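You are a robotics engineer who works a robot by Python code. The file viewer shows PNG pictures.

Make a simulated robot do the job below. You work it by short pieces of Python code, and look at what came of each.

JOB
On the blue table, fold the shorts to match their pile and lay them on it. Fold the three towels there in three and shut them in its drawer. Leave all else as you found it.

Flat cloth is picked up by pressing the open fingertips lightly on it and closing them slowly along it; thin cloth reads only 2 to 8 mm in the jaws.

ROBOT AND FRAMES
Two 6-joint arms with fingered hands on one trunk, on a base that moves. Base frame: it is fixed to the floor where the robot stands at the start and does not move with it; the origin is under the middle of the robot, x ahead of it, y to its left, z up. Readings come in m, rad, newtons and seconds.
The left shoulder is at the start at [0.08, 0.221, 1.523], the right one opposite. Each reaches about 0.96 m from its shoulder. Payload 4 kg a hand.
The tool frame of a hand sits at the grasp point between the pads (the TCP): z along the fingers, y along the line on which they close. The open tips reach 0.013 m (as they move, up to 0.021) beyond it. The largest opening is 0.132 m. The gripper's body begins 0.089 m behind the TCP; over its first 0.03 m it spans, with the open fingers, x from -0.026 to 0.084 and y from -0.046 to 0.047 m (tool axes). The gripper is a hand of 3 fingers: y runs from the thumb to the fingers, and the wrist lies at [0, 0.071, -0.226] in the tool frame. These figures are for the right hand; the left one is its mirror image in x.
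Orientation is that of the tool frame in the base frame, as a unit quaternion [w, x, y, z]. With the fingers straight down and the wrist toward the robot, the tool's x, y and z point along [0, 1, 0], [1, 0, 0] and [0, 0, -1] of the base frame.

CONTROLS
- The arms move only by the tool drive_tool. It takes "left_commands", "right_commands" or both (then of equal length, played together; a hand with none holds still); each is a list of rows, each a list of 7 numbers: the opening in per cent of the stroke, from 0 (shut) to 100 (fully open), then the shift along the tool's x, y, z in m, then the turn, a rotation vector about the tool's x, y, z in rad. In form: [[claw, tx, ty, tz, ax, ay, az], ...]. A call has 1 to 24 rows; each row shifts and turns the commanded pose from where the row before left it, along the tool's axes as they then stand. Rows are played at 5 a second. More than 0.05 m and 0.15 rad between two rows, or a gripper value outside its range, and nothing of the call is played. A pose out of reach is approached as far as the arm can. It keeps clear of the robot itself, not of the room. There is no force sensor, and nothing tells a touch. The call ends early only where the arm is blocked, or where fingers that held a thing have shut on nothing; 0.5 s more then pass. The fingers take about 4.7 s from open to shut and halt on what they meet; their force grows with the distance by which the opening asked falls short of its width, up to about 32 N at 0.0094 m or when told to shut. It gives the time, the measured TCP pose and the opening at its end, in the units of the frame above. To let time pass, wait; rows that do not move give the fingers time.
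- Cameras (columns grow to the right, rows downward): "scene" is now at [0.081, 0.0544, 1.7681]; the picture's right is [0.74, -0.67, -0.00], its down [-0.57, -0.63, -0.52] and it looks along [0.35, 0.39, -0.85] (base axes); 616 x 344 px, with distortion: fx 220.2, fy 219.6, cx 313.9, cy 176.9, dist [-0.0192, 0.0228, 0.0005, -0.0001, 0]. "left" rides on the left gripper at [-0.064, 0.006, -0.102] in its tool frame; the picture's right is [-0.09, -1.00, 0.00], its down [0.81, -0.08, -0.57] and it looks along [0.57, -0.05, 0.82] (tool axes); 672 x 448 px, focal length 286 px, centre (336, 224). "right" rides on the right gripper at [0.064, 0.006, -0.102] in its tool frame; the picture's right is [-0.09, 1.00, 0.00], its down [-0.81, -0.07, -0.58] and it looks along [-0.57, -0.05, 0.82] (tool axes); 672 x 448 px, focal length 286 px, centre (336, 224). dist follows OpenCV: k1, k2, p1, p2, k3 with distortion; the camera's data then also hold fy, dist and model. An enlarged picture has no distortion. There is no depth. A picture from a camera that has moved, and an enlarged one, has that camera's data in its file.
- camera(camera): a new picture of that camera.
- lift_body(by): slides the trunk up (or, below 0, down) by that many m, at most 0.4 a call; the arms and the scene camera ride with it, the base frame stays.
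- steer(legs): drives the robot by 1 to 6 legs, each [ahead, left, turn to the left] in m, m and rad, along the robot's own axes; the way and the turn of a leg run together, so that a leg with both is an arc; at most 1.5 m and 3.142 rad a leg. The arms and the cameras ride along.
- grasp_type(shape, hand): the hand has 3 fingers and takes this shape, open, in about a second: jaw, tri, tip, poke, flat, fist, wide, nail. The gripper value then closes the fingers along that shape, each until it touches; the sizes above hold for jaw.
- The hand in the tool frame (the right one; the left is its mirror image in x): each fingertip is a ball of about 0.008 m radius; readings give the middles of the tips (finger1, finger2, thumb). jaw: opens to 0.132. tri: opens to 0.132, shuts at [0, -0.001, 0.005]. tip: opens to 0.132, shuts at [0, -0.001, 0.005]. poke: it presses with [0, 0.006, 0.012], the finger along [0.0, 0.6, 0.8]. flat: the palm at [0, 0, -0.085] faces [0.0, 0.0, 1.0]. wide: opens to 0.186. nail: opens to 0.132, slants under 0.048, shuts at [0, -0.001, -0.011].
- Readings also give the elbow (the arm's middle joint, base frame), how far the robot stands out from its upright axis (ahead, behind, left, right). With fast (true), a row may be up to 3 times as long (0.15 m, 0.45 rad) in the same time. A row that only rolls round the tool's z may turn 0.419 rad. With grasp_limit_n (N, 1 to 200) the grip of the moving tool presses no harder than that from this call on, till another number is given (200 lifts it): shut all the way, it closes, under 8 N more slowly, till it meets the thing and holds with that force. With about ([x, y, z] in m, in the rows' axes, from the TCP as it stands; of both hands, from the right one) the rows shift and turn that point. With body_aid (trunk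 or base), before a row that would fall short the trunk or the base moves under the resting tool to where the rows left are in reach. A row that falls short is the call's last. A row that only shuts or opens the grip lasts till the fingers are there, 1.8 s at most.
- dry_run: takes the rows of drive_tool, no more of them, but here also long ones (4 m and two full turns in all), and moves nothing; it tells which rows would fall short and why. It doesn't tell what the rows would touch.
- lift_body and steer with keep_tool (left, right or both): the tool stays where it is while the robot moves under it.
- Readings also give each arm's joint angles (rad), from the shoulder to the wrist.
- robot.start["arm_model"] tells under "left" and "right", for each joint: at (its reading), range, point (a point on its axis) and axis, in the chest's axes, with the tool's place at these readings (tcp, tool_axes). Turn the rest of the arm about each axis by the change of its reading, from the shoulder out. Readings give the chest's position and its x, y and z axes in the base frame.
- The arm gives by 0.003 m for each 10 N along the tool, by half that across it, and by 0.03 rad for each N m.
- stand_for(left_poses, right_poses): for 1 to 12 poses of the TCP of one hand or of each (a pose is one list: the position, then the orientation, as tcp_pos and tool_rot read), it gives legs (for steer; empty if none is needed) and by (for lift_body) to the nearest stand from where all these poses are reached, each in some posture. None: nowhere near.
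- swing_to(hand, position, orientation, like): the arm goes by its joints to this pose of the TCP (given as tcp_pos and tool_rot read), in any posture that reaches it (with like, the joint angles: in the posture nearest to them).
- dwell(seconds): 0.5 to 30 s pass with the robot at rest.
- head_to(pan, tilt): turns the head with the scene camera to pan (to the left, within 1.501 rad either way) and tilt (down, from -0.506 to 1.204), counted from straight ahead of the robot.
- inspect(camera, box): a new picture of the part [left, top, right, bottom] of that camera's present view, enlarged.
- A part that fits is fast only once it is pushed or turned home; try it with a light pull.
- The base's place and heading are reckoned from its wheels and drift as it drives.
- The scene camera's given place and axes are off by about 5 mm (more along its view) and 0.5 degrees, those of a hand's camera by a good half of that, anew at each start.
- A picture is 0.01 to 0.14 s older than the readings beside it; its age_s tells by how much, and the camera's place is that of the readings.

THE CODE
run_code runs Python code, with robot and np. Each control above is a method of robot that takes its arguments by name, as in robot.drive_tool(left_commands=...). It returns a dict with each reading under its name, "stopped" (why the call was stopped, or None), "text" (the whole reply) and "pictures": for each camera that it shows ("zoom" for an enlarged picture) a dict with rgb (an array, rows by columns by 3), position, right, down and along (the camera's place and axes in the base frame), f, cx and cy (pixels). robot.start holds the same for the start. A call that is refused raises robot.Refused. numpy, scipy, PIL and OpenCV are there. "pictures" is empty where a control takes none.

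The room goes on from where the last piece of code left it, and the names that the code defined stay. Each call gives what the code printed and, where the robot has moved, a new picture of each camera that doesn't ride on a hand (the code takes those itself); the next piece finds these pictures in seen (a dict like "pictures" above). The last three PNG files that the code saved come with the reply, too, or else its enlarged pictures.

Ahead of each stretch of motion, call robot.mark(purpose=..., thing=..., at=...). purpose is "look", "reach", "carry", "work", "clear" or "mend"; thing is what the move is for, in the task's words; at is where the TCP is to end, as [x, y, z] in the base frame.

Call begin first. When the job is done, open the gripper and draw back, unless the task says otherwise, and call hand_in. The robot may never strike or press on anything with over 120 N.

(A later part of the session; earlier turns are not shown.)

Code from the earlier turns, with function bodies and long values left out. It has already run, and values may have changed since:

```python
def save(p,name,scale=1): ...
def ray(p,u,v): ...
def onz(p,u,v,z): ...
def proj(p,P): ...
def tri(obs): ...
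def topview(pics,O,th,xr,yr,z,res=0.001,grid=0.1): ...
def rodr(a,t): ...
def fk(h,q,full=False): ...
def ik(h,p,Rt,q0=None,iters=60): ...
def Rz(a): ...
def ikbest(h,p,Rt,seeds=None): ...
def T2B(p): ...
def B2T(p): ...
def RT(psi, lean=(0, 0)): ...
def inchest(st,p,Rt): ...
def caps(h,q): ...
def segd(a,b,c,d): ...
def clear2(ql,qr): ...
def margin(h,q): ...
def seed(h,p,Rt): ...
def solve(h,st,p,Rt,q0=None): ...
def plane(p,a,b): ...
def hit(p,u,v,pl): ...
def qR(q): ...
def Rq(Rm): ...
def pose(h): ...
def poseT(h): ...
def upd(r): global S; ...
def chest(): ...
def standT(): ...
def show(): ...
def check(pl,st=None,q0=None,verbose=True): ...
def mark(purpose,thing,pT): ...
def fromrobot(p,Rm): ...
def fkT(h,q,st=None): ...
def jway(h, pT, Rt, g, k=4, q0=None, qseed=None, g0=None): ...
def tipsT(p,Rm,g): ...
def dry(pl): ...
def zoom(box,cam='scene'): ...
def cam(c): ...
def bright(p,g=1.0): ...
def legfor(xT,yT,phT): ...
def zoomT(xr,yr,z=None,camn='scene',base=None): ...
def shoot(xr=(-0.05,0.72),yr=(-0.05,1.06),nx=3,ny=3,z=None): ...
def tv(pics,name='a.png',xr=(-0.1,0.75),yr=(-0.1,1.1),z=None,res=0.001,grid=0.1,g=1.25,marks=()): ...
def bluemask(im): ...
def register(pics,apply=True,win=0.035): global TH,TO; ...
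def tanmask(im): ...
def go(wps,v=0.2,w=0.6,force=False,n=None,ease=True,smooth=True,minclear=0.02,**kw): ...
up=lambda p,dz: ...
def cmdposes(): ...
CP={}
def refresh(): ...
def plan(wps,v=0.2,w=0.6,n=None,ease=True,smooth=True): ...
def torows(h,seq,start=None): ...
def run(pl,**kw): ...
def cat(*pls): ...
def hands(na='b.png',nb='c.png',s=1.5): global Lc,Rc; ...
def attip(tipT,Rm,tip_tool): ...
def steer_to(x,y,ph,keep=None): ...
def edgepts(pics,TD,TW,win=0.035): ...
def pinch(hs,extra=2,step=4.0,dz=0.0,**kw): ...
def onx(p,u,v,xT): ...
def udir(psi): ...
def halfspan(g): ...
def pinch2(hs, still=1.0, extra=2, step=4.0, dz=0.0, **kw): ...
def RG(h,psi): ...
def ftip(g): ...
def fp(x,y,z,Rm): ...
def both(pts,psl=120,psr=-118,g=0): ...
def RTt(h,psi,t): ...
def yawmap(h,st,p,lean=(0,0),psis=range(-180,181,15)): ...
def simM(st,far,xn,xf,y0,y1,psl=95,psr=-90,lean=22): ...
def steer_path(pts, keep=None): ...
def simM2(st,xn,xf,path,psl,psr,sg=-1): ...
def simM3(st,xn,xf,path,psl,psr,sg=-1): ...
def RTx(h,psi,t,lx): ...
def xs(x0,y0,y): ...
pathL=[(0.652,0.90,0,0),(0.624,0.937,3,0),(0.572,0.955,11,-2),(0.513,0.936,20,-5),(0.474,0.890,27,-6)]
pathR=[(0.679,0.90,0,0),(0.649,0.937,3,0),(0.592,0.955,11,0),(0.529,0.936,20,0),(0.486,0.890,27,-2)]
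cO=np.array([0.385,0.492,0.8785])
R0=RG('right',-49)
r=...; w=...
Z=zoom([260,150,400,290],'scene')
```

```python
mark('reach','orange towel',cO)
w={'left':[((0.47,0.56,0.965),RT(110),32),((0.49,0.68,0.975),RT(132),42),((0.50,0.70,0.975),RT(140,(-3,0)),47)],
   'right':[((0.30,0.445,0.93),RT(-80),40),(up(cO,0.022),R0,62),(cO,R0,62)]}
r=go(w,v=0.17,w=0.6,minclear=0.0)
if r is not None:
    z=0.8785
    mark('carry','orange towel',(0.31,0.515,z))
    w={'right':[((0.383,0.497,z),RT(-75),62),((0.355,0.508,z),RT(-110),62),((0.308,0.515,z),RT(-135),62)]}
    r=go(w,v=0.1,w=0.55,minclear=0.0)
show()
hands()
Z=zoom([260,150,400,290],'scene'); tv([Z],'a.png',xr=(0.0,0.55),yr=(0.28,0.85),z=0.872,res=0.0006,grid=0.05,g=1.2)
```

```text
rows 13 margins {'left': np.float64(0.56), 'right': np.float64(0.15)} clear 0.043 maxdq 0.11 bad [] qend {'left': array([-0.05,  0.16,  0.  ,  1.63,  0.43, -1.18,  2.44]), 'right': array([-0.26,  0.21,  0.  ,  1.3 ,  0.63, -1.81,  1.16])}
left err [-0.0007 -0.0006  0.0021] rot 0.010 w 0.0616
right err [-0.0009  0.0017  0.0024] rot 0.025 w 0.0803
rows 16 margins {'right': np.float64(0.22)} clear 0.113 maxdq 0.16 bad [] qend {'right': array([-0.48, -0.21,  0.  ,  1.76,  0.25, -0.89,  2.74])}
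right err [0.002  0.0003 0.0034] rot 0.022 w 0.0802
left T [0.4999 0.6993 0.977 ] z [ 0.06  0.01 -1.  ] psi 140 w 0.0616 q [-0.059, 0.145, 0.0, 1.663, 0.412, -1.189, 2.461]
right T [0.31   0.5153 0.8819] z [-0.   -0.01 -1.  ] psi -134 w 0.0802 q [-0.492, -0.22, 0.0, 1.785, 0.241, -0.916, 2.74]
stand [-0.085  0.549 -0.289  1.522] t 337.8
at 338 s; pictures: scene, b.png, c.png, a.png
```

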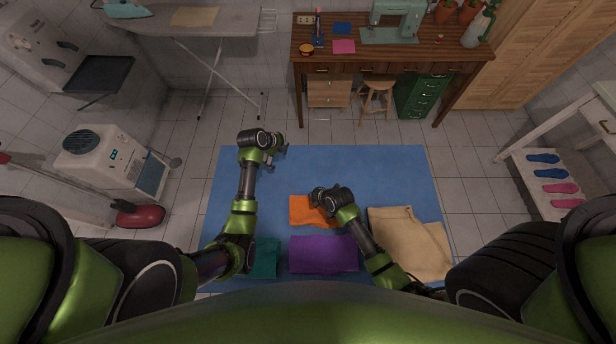

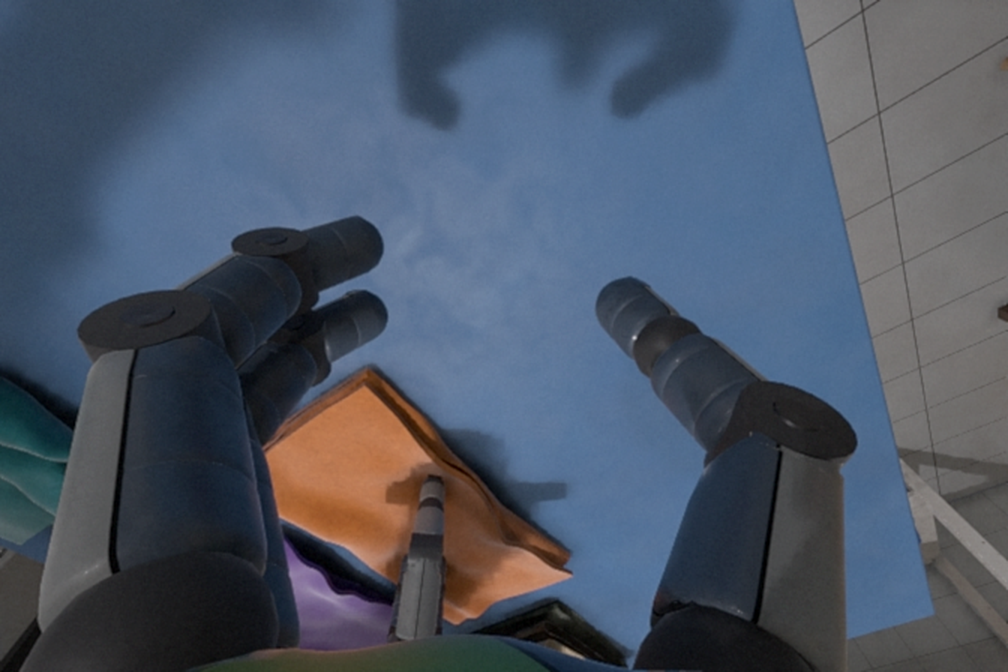

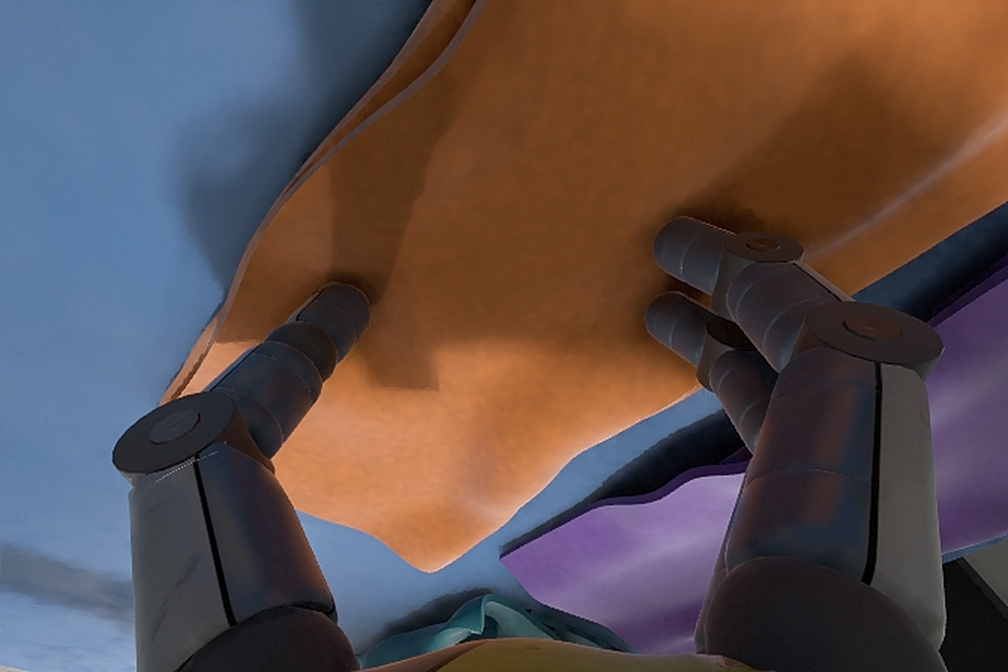

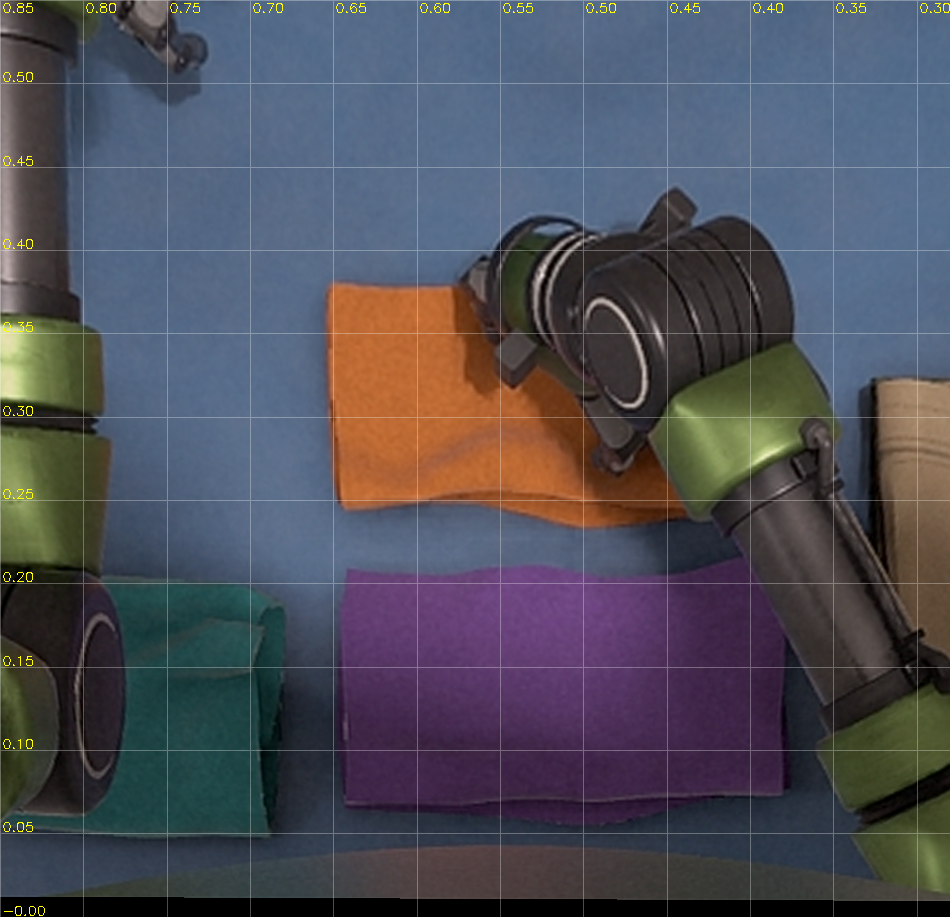

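```python
st=(-0.42,0.815,0)
s0=standT(); off=np.array([st[0]-s0[0],st[1]-s0[1],0])
pL=np.array([0.195,0.912,0.955]); pR=np.array([0.175,0.728,0.955])
mark('mend','teal towel',pR)
refresh()
w={'left':[((0.505,0.69,0.972),RT(143),48),(pL-off,RT(150),50)],
   'right':[(up(CP['right'][0],0.035),RT(-136),60),(pR-off,RT(-149),50)]}
r=go(w,v=0.2,w=0.7,minclear=0.0)
if r is not None:
    r=steer_path([(-0.29,0.665,0),st])
PP=shoot((-0.02,0.7),(-0.05,1.06),2,3); register(PP)
show()
hands()
tv(PP[1:],'a.png',xr=(-0.05,0.45),yr=(0.3,1.05),z=0.872,res=0.0007,grid=0.05,g=1.3)
```

```text
rows 9 margins {'left': np.float64(0.26), 'right': np.float64(0.14)} clear 0.085 maxdq 0.12 bad [] qend {'left': array([-0.18,  0.28,  0.  ,  1.43,  0.25, -1.05,  2.75]), 'right': array([-0.22,  0.24,  0.  ,  1.48,  0.24, -1.06,  2.77])}
left err [-0.0002 -0.0005 -0.0007] rot 0.010 w 0.0648
right err [ 0.0013  0.0043 -0.0018] rot 0.029 w 0.066
stand [-0.423  0.813 -0.346  1.523] stopped None
register [-0.0082  0.0055 -0.004 ] {'L': (23, -0.0002), 'R': (31, 0.0), 'F': (73, -0.0)} mad 0.0002
left T [0.1957 0.9098 0.9542] z [ 0.    0.01 -1.  ] psi 150 w 0.0649 q [-0.185, 0.257, 0.0, 1.459, 0.239, -1.054, 2.759]
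right T [0.1772 0.7305 0.9526] z [-0.01 -0.02 -1.  ] psi -148 w 0.0661 q [-0.232, 0.23, 0.0, 1.494, 0.223, -1.079, 2.766]
stand [-0.418  0.806 -0.117  1.523] t 344.1
at 344 s; pictures: scene, b.png, c.png, a.png
```

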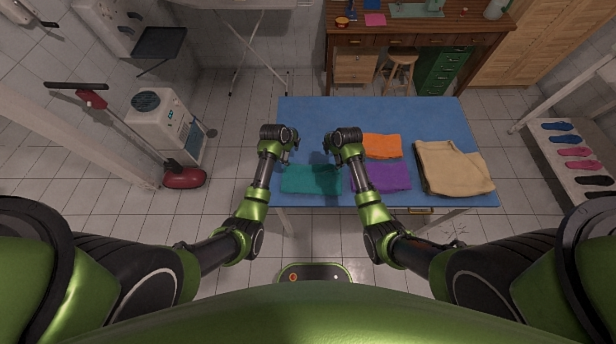

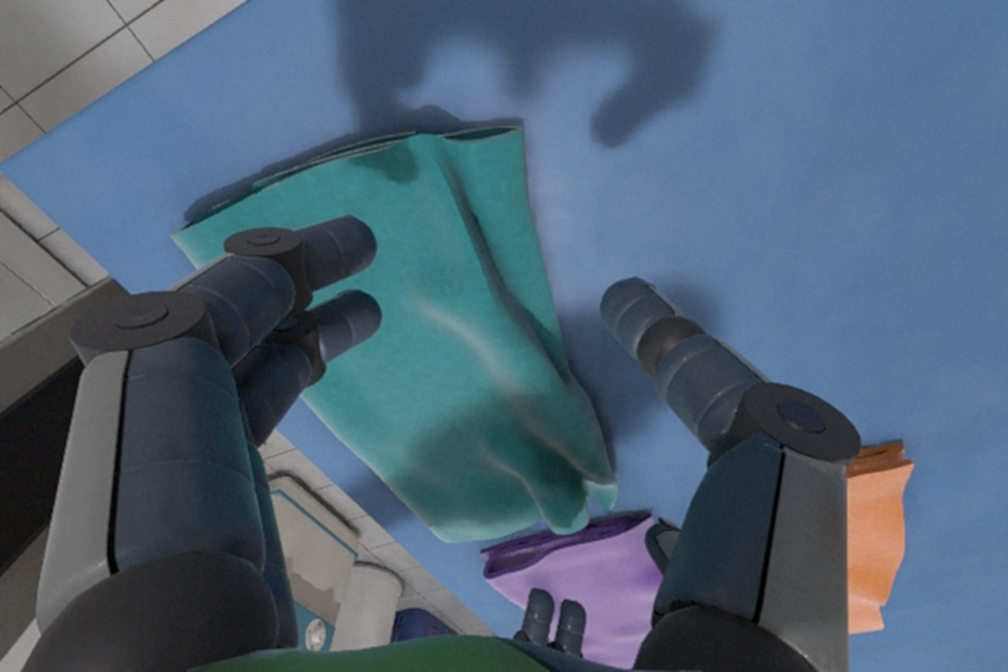

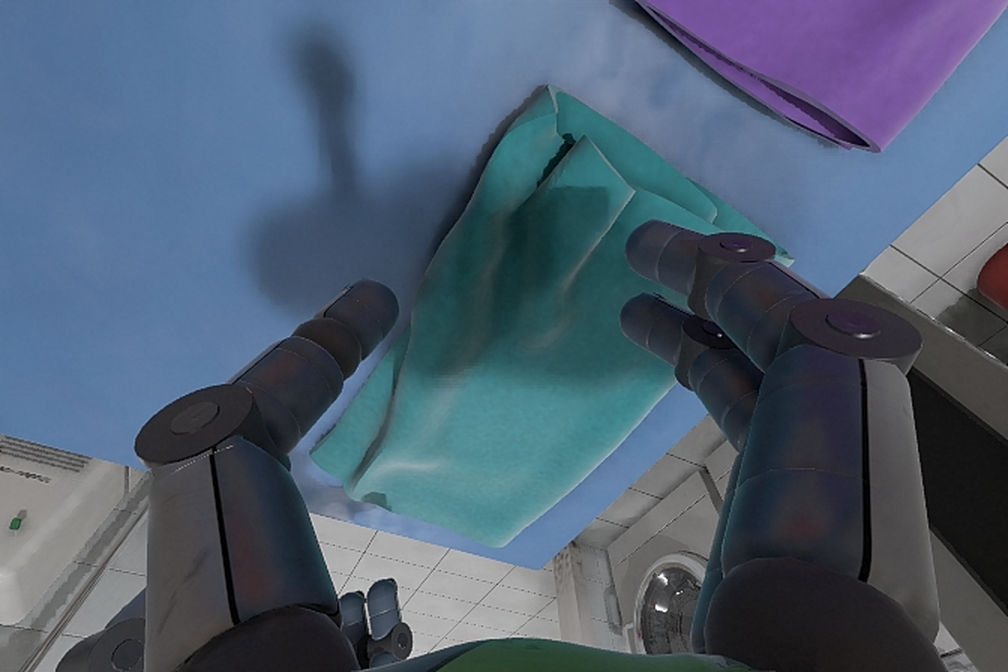

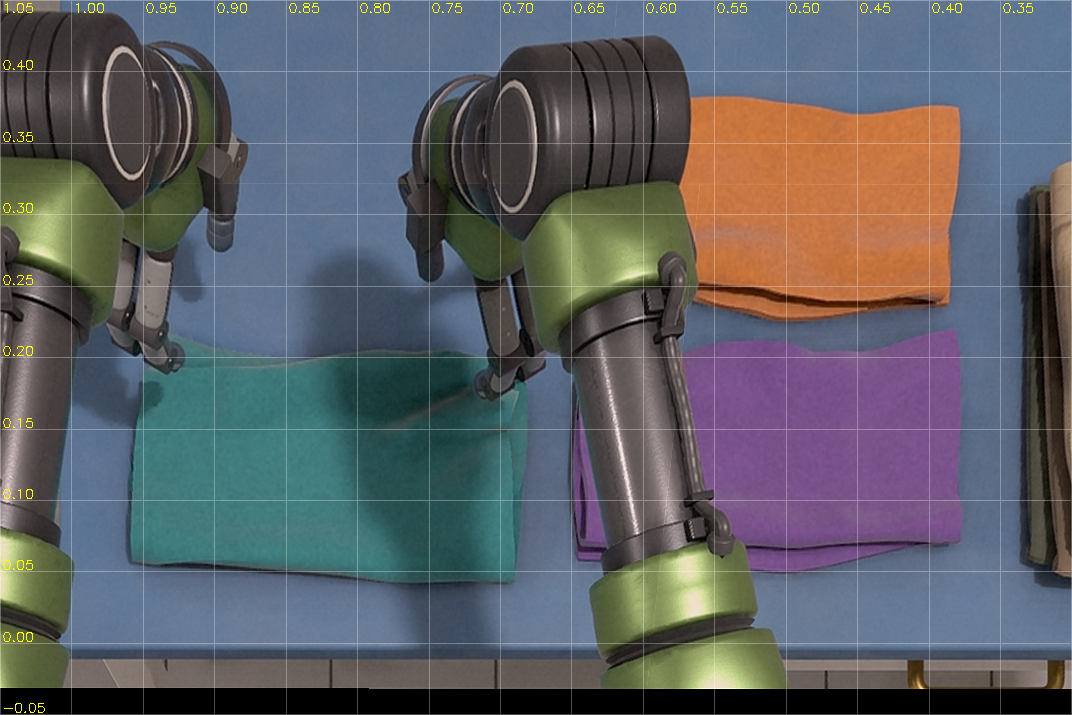

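```python
tv([Lc],'b.png',xr=(0.0,0.28),yr=(0.65,1.0),z=0.866,res=0.0004,grid=0.02,g=1.3)
tv([Rc],'c.png',xr=(0.0,0.28),yr=(0.62,0.97),z=0.866,res=0.0004,grid=0.02,g=1.5)
Z=zoom([275,150,355,205],'scene'); save(bright(Z,1.5),'a.png',1.5)
```

```text
at 344 s; pictures: b.png, c.png, a.png
```

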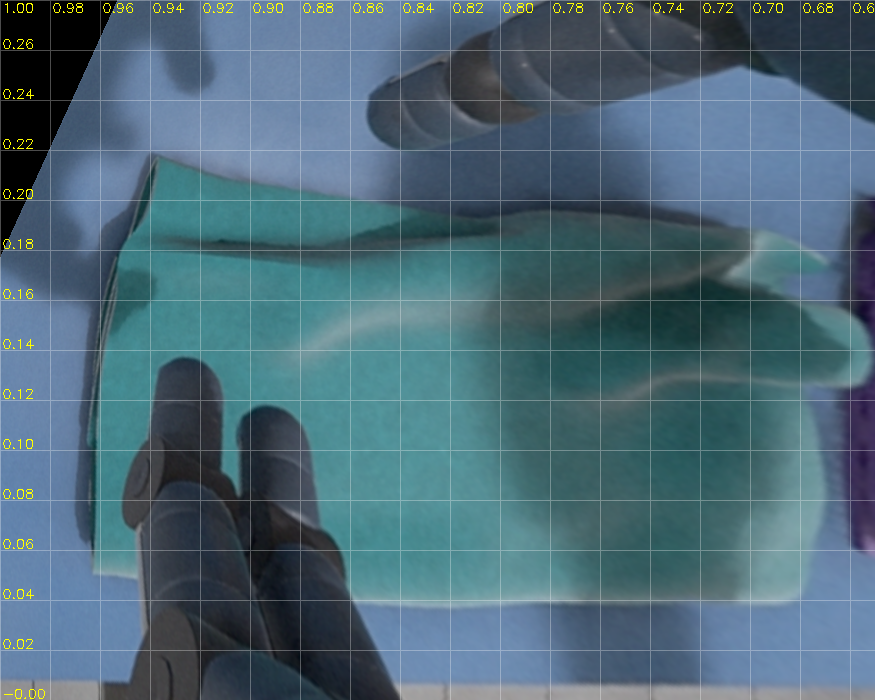

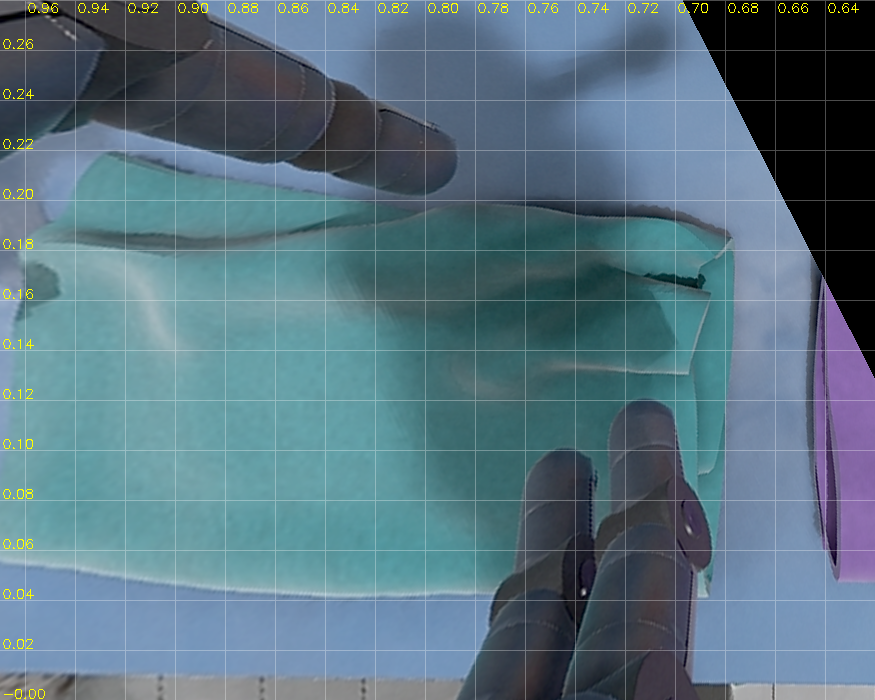

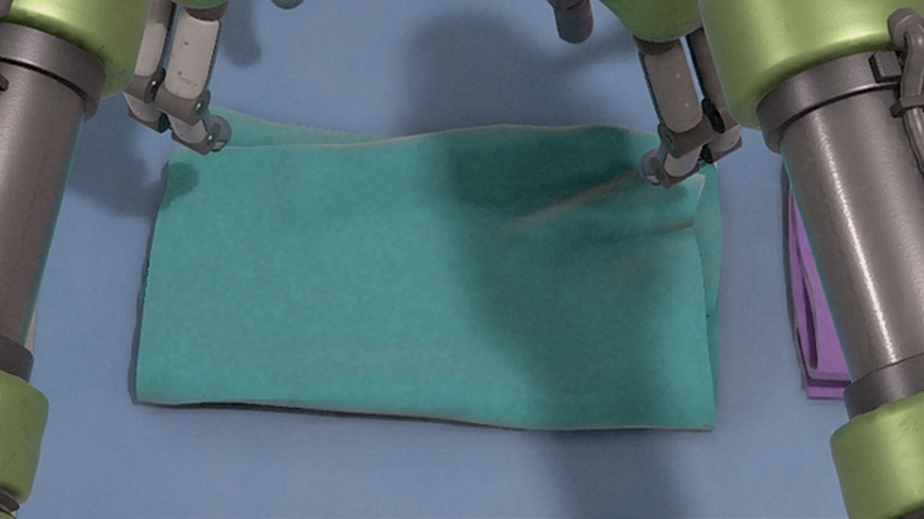

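```python
G=50; ft=[0,halfspan(G)-0.001,0.005]
Rl=RG('left',150); Rr=RG('right',-150)
zt=0.8845
mark('mend','teal towel',attip((0.215,0.722,zt),Rr,ft))
w={'left':[(attip((0.15,0.925,0.905),Rl,ft),Rl,G),(attip((0.155,0.925,zt),Rl,ft),Rl,G),(attip((0.185,0.923,zt),Rl,ft),Rl,G),(attip((0.213,0.92,zt-0.002),Rl,ft),Rl,G),(attip((0.212,0.92,0.915),Rl,ft),Rl,G)],
   'right':[(attip((0.108,0.725,0.912),Rr,ft),Rr,G),(attip((0.115,0.725,zt+0.001),Rr,ft),Rr,G),(attip((0.165,0.723,zt),Rr,ft),Rr,G),(attip((0.212,0.722,zt-0.002),Rr,ft),Rr,G),(attip((0.208,0.722,0.915),Rr,ft),Rr,G)]}
r=go(w,v=0.08,minclear=0.0)
show()
hands()
Z=zoom([275,140,355,205],'scene'); tv([Z],'a.png',xr=(0.0,0.3),yr=(0.62,1.0),z=0.872,res=0.0004,grid=0.02,g=1.5)
```

```text
rows 16 margins {'left': np.float64(0.27), 'right': np.float64(0.15)} clear 0.056 maxdq 0.10 bad [] qend {'left': array([-0.17,  0.46,  0.  ,  1.05,  0.28, -0.89,  2.68]), 'right': array([-0.23,  0.46,  0.  ,  1.05,  0.24, -0.86,  2.75])}
left err [ 0.0007 -0.0005 -0.0006] rot 0.004 w 0.0652
right err [-0.0009  0.0012 -0.002 ] rot 0.028 w 0.0662
left T [0.2483 0.899  0.9185] z [-0.02  0.01 -1.  ] psi 150 w 0.0652 q [-0.19, 0.442, 0.0, 1.087, 0.262, -0.892, 2.712]
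right T [0.2426 0.7437 0.9178] z [-0.01 -0.02 -1.  ] psi -149 w 0.0662 q [-0.23, 0.436, 0.0, 1.093, 0.241, -0.885, 2.731]
stand [-0.418  0.806 -0.117  1.523] t 348.3
at 348 s; pictures: scene, b.png, c.png, a.png
```

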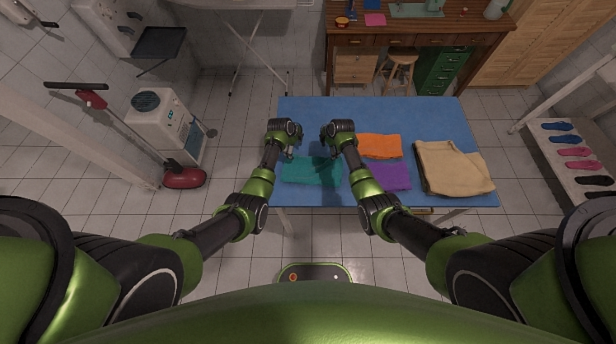

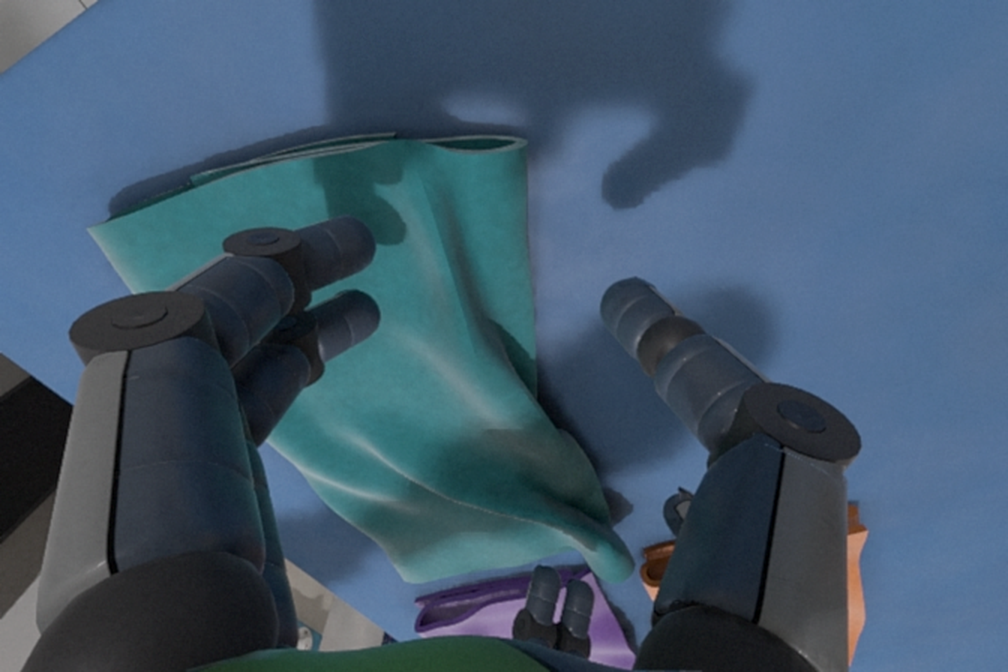

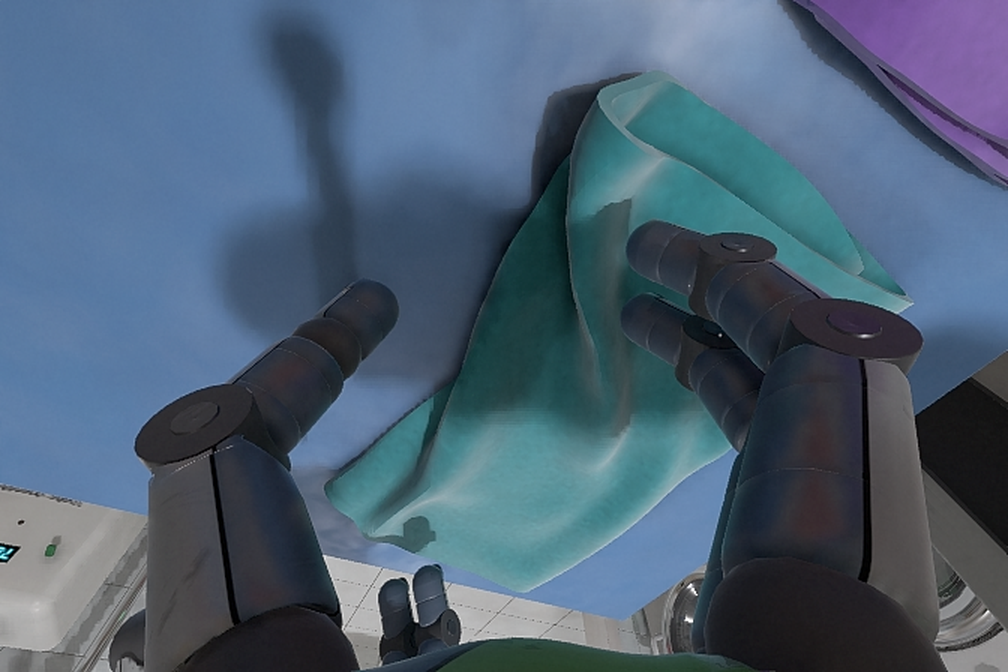

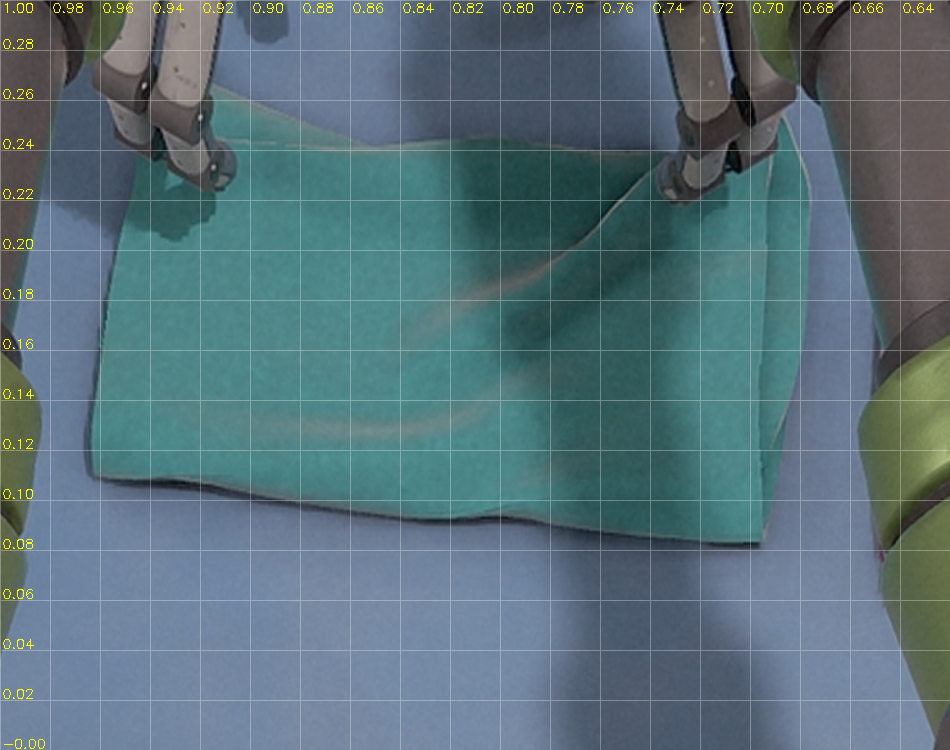

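```python
tv([Lc],'b.png',xr=(0.05,0.33),yr=(0.65,1.0),z=0.866,res=0.0004,grid=0.02,g=1.3)
tv([Rc],'c.png',xr=(0.05,0.33),yr=(0.62,0.97),z=0.866,res=0.0004,grid=0.02,g=1.5)
print(B2T(Lc['position']),B2T(Rc['position']))
```

```text
[0.2779 0.9557 1.0212] [0.273  0.6874 1.0211]
at 348 s; pictures: b.png, c.png
```

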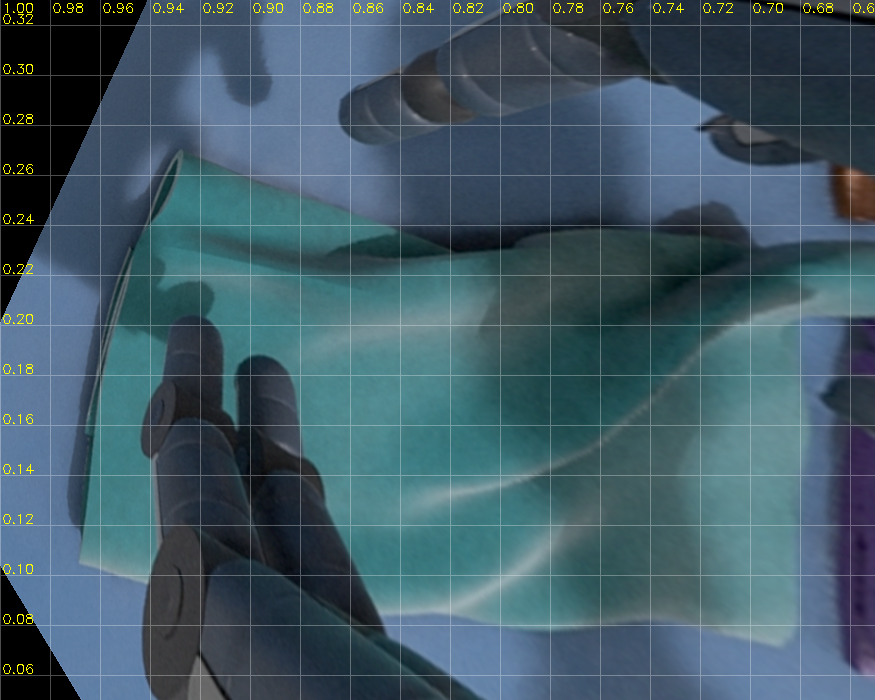

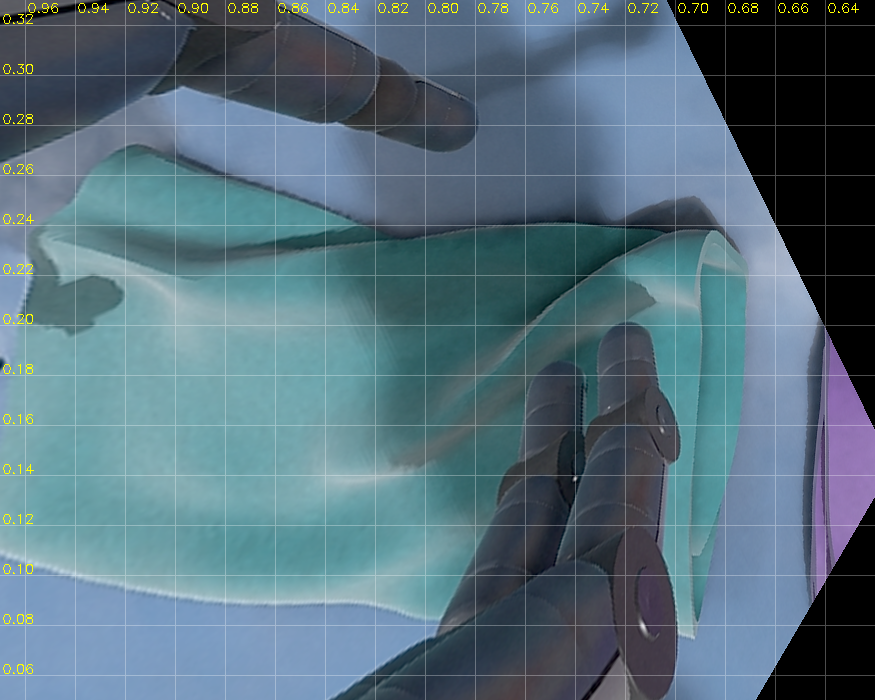

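```python
gL,gR=44,48
fl=[0,halfspan(gL)-0.001,0.005]; fr=[0,halfspan(gR)-0.001,0.005]
Rl=RTt('left',151,7); Rr=RTt('right',-151,5.5)
aL=np.array([0.212,0.915,0.8762]); aR=np.array([0.195,0.717,0.8732])
mark('reach','teal towel',attip(aR,Rr,fr))
w={'left':[(attip(up(aL,0.022),Rl,fl),Rl,gL),(attip(aL,Rl,fl),Rl,gL)],
   'right':[(attip(up(aR,0.03),Rr,fr),Rr,gR),(attip(aR,Rr,fr),Rr,gR)]}
r=go(w,v=0.07,minclear=0.0)
if r is not None:
    mark('mend','teal towel',aR)
    refresh(); n=12; pl={}
    for h,a,Rm,g0 in [('left',aL,Rl,gL),('right',aR,Rr,gR)]:
        gs=list(np.linspace(g0,0,n+1)[1:])+[0,0]
        pl[h]=[(attip(a,Rm,[0,halfspan(max(g,6))-0.001,0.005]),Rm,g) for g in gs]
    r=run(pl)
show()
hands()
Z=zoom([275,140,355,205],'scene'); tv([Z],'a.png',xr=(0.0,0.3),yr=(0.62,1.0),z=0.872,res=0.0004,grid=0.02,g=1.5)
```

```text
rows 6 margins {'left': np.float64(0.26), 'right': np.float64(0.21)} clear 0.050 maxdq 0.10 bad [] qend {'left': array([-0.2 ,  0.6 ,  0.  ,  0.7 ,  0.23, -0.79,  2.71]), 'right': array([-0.24,  0.52,  0.  ,  0.83,  0.21, -0.78,  2.77])}
left err [ 0.0017 -0.0008  0.0036] rot 0.007 w 0.0572
right err [-0.      0.      0.0039] rot 0.027 w 0.0618
left err [ 0.0009 -0.0023  0.001 ] rot 0.004 w 0.0174
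right err [0.0009 0.0016 0.0009] rot 0.026 w 0.0179
left T [0.2239 0.9066 0.8804] z [-0.12  0.07 -0.99] psi 151 w 0.0174 q [-0.202, 0.471, 0.0, 0.944, 0.204, -0.888, 2.751]
right T [0.2067 0.7247 0.8779] z [-0.09 -0.07 -0.99] psi -150 w 0.0179 q [-0.223, 0.396, 0.0, 1.052, 0.202, -0.89, 2.751]
stand [-0.418  0.806 -0.117  1.523] t 353.5
at 354 s; pictures: scene, b.png, c.png, a.png
```

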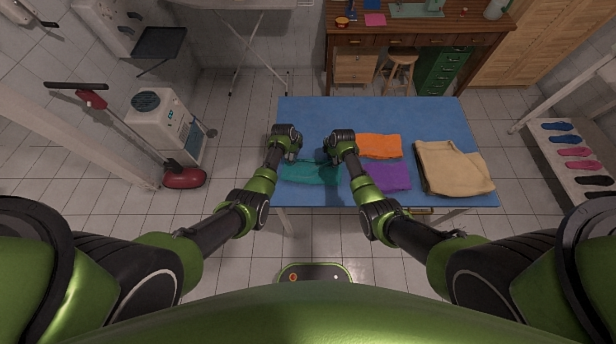

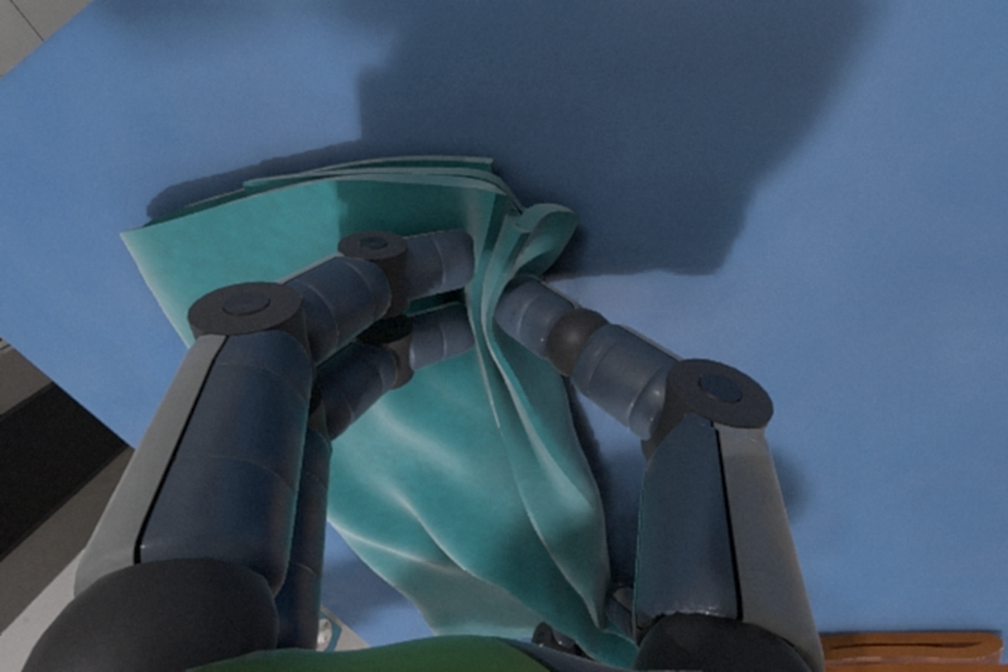

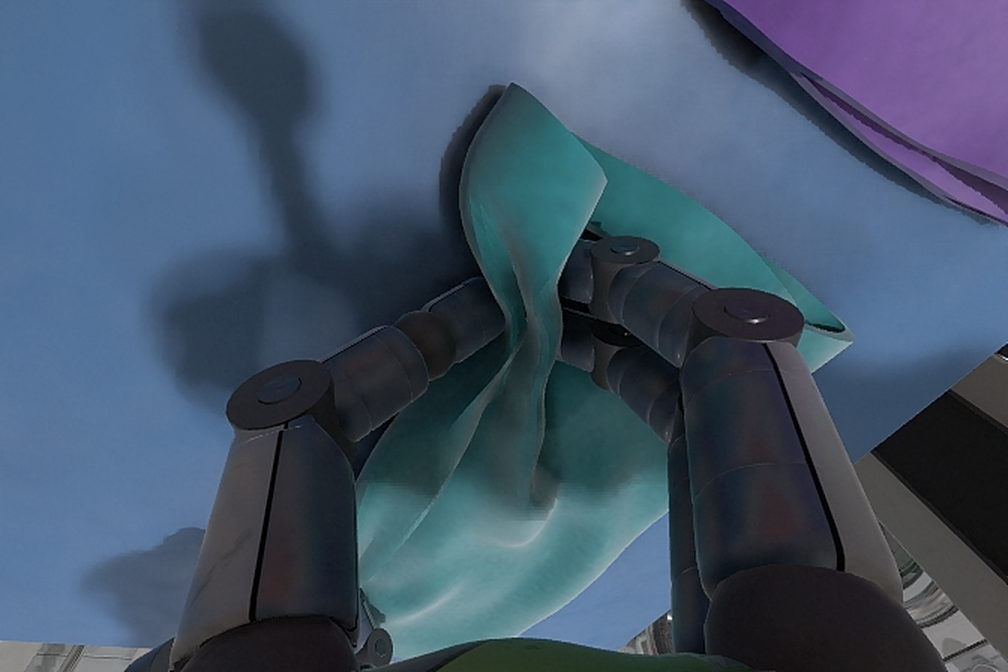

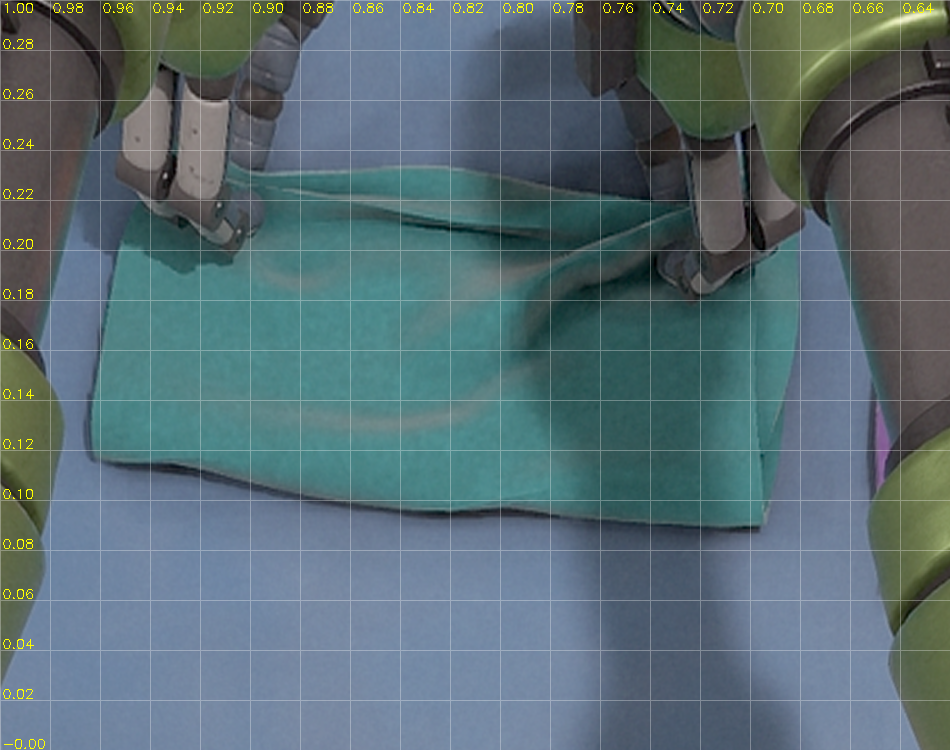

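```python
mark('mend','teal towel',(0.04,0.92,1.125))
w={'left':[((0.215,0.912,0.915),RT(150,(4,0)),0),((0.15,0.918,1.02),RT(146,(-4,0)),0),((0.04,0.925,1.125),RT(140,(-12,0)),0)],
   'right':[((0.20,0.724,0.915),RT(-150,(3,0)),0),((0.14,0.728,1.015),RT(-146,(-4,0)),0),((0.035,0.735,1.11),RT(-140,(-12,0)),0)]}
r=go(w,v=0.14,minclear=0.0)
show()
hands()
Z=zoom([262,140,362,220],'scene'); save(bright(Z,1.4),'a.png',1.5)
```

```text
rows 14 margins {'left': np.float64(0.2), 'right': np.float64(0.21)} clear 0.079 maxdq 0.15 bad [] qend {'left': array([-0.19, -0.11,  0.  ,  2.37,  0.29, -1.43,  2.67]), 'right': array([-0.37, -0.1 ,  0.  ,  2.31,  0.16, -1.36,  2.8 ])}
left err [ 0.     -0.0034 -0.0007] rot 0.005 w 0.0145
right err [0.0015 0.0026 0.0014] rot 0.025 w 0.0161
left T [0.04   0.9216 1.1243] z [ 0.21  0.   -0.98] psi 139 w 0.0145 q [-0.236, -0.113, 0.0, 2.374, 0.251, -1.421, 2.704]
right T [0.0365 0.7376 1.1114] z [ 0.2  -0.01 -0.98] psi -138 w 0.0161 q [-0.356, -0.103, 0.0, 2.325, 0.176, -1.386, 2.77]
stand [-0.418  0.806 -0.117  1.523] t 356.8
at 358 s; pictures: scene, b.png, c.png, a.png
```

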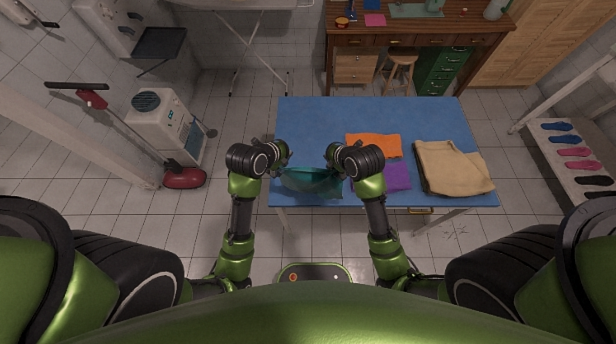

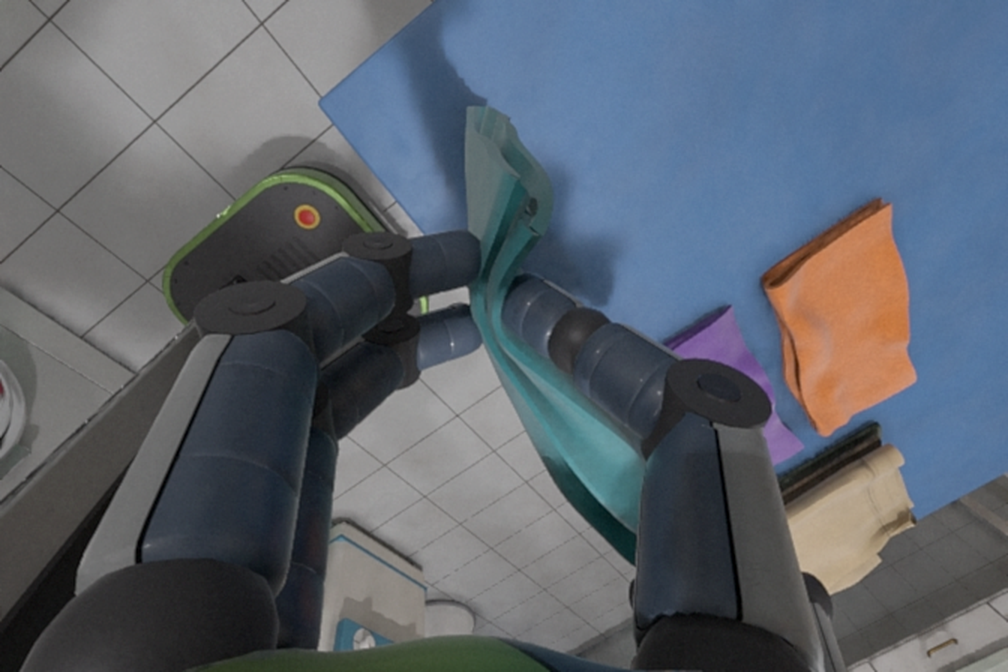

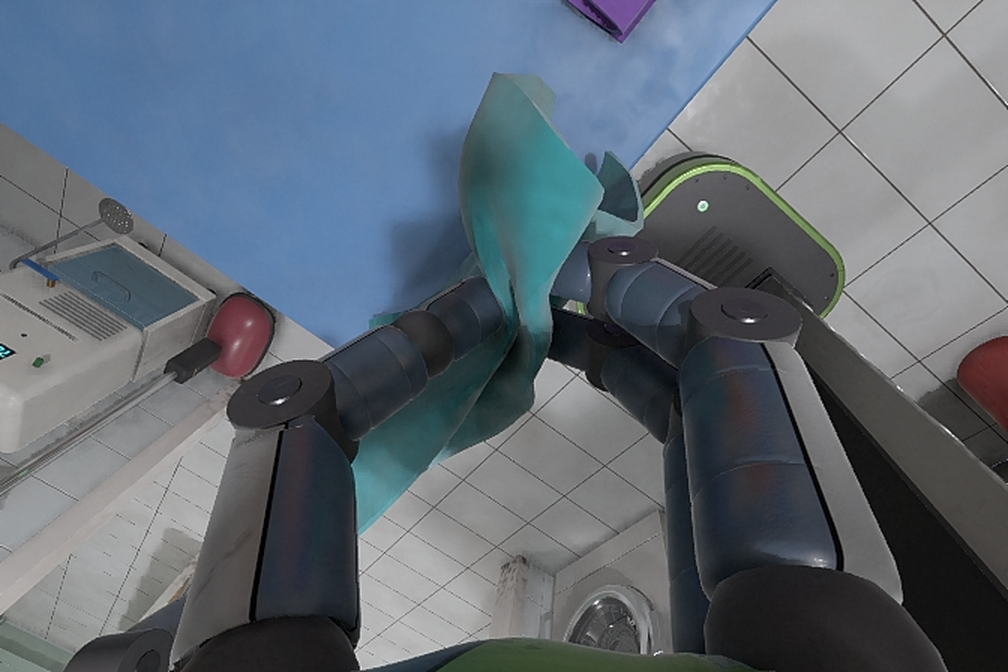

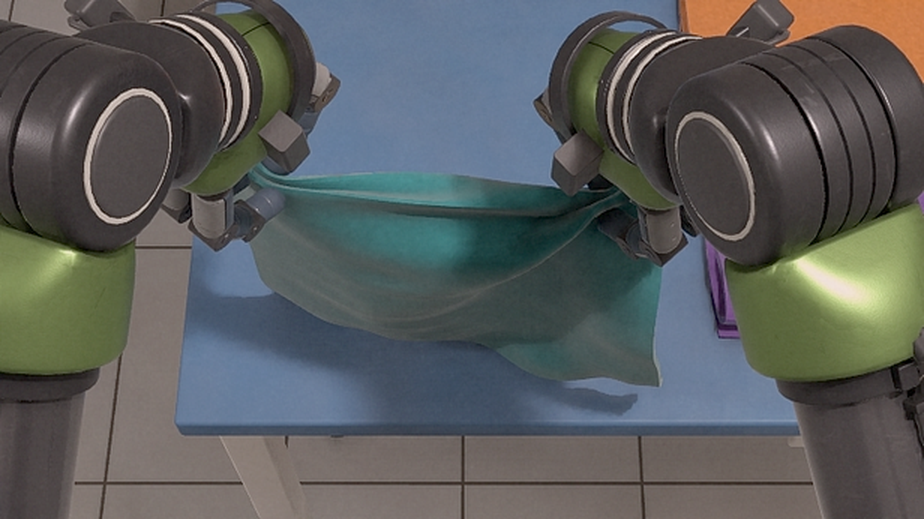

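```python
Z1=zoom([270,50,410,220],'left'); save(bright(Z1,1.7),'a.png',1.5)
Z2=zoom([200,150,380,380],'right'); save(bright(Z2,1.8),'b.png',1.5)
Z3=zoom([278,160,318,200],'scene'); save(bright(Z3,1.8),'c.png',1.5)
```

```text
at 359 s; pictures: a.png, b.png, c.png
```

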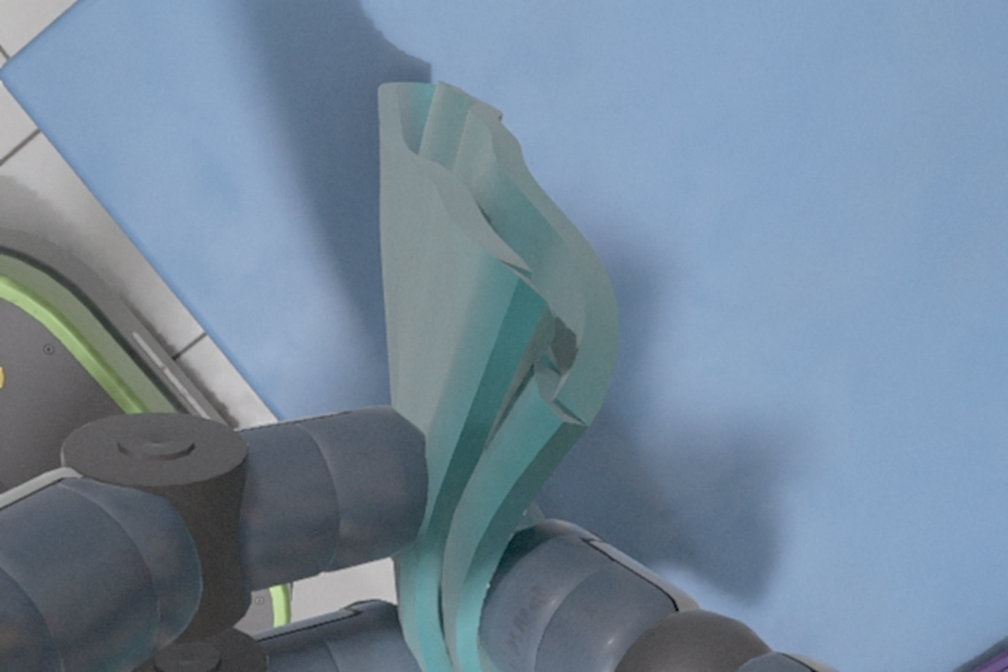

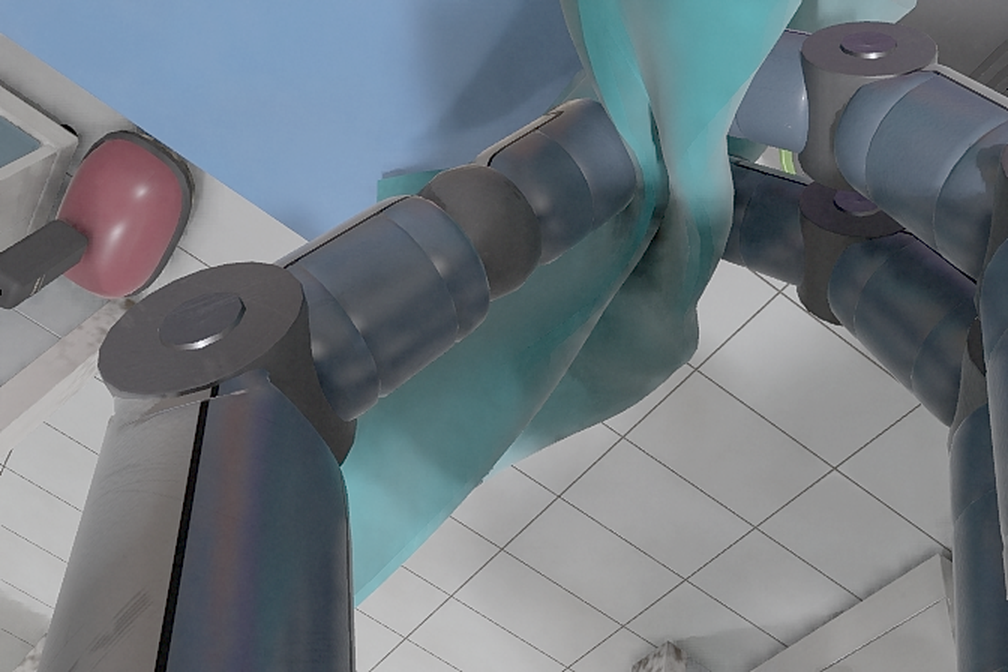

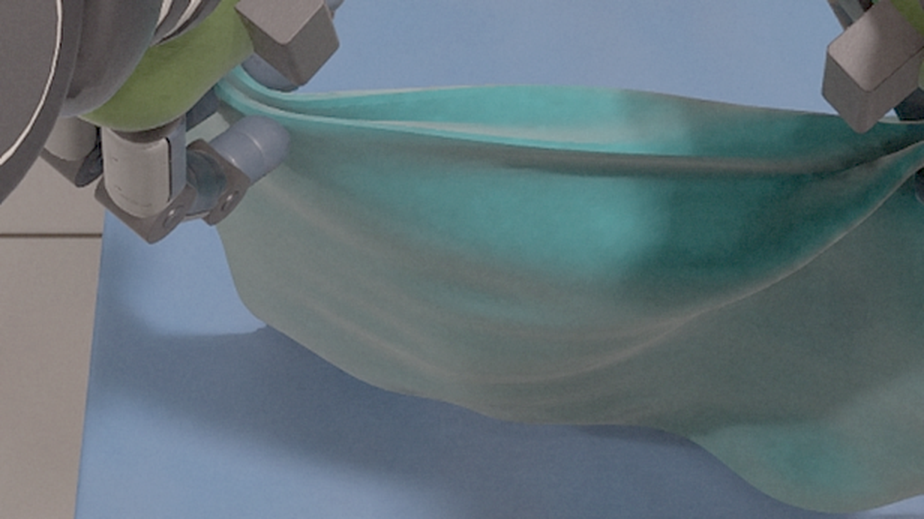

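```python
for nm,obs in {'a':[(Z1,383/1.5,88/1.5),(Z3,243/1.5,305/1.5)],'b':[(Z1,500/1.5,113/1.5),(Z2,378/1.5,180/1.5)],'c':[(Z1,440/1.5,85/1.5),(Z2,378/1.5,180/1.5)],'r':[(Rc,607/1.5,153/1.5),(Z,660/1.5,385/1.5)],'r2':[(Rc,637/1.5,185/1.5),(Z,660/1.5,385/1.5)]}.items():
    X,res=tri(obs); print(nm,B2T(X).round(4),np.round(res,4))
for z in [0.865,0.9,0.95,1.0]:
    print(z,B2T(onz(Z1,383/1.5,88/1.5,z)).round(3),B2T(onz(Z3,243/1.5,305/1.5,z)).round(3),B2T(onz(Z2,378/1.5,180/1.5,z)).round(3),B2T(onz(Z1,500/1.5,113/1.5,z)).round(3))
```

```text
a [0.0807 0.9541 0.9079] [0.0023 0.0023]
b [0.1005 0.9309 0.8813] [0.0042 0.0042]
c [0.0979 0.9447 0.8613] [0.0008 0.0008]
r [0.02   0.6924 0.883 ] [0.0034 0.0034]
r2 [-0.0007  0.6965  0.9338] [0.0002 0.0002]
0.865 [0.083 0.954 0.865] [0.102 0.959 0.865] [0.098 0.942 0.865] [0.107 0.929 0.865]
0.9 [0.08  0.956 0.9  ] [0.086 0.953 0.9  ] [0.094 0.917 0.9  ] [0.102 0.933 0.9  ]
0.95 [0.076 0.958 0.95 ] [0.062 0.945 0.95 ] [0.088 0.881 0.95 ] [0.095 0.939 0.95 ]
1.0 [0.073 0.961 1.   ] [0.039 0.937 1.   ] [0.082 0.845 1.   ] [0.088 0.945 1.   ]
at 359 s; pictures: none, as the robot has not moved
```

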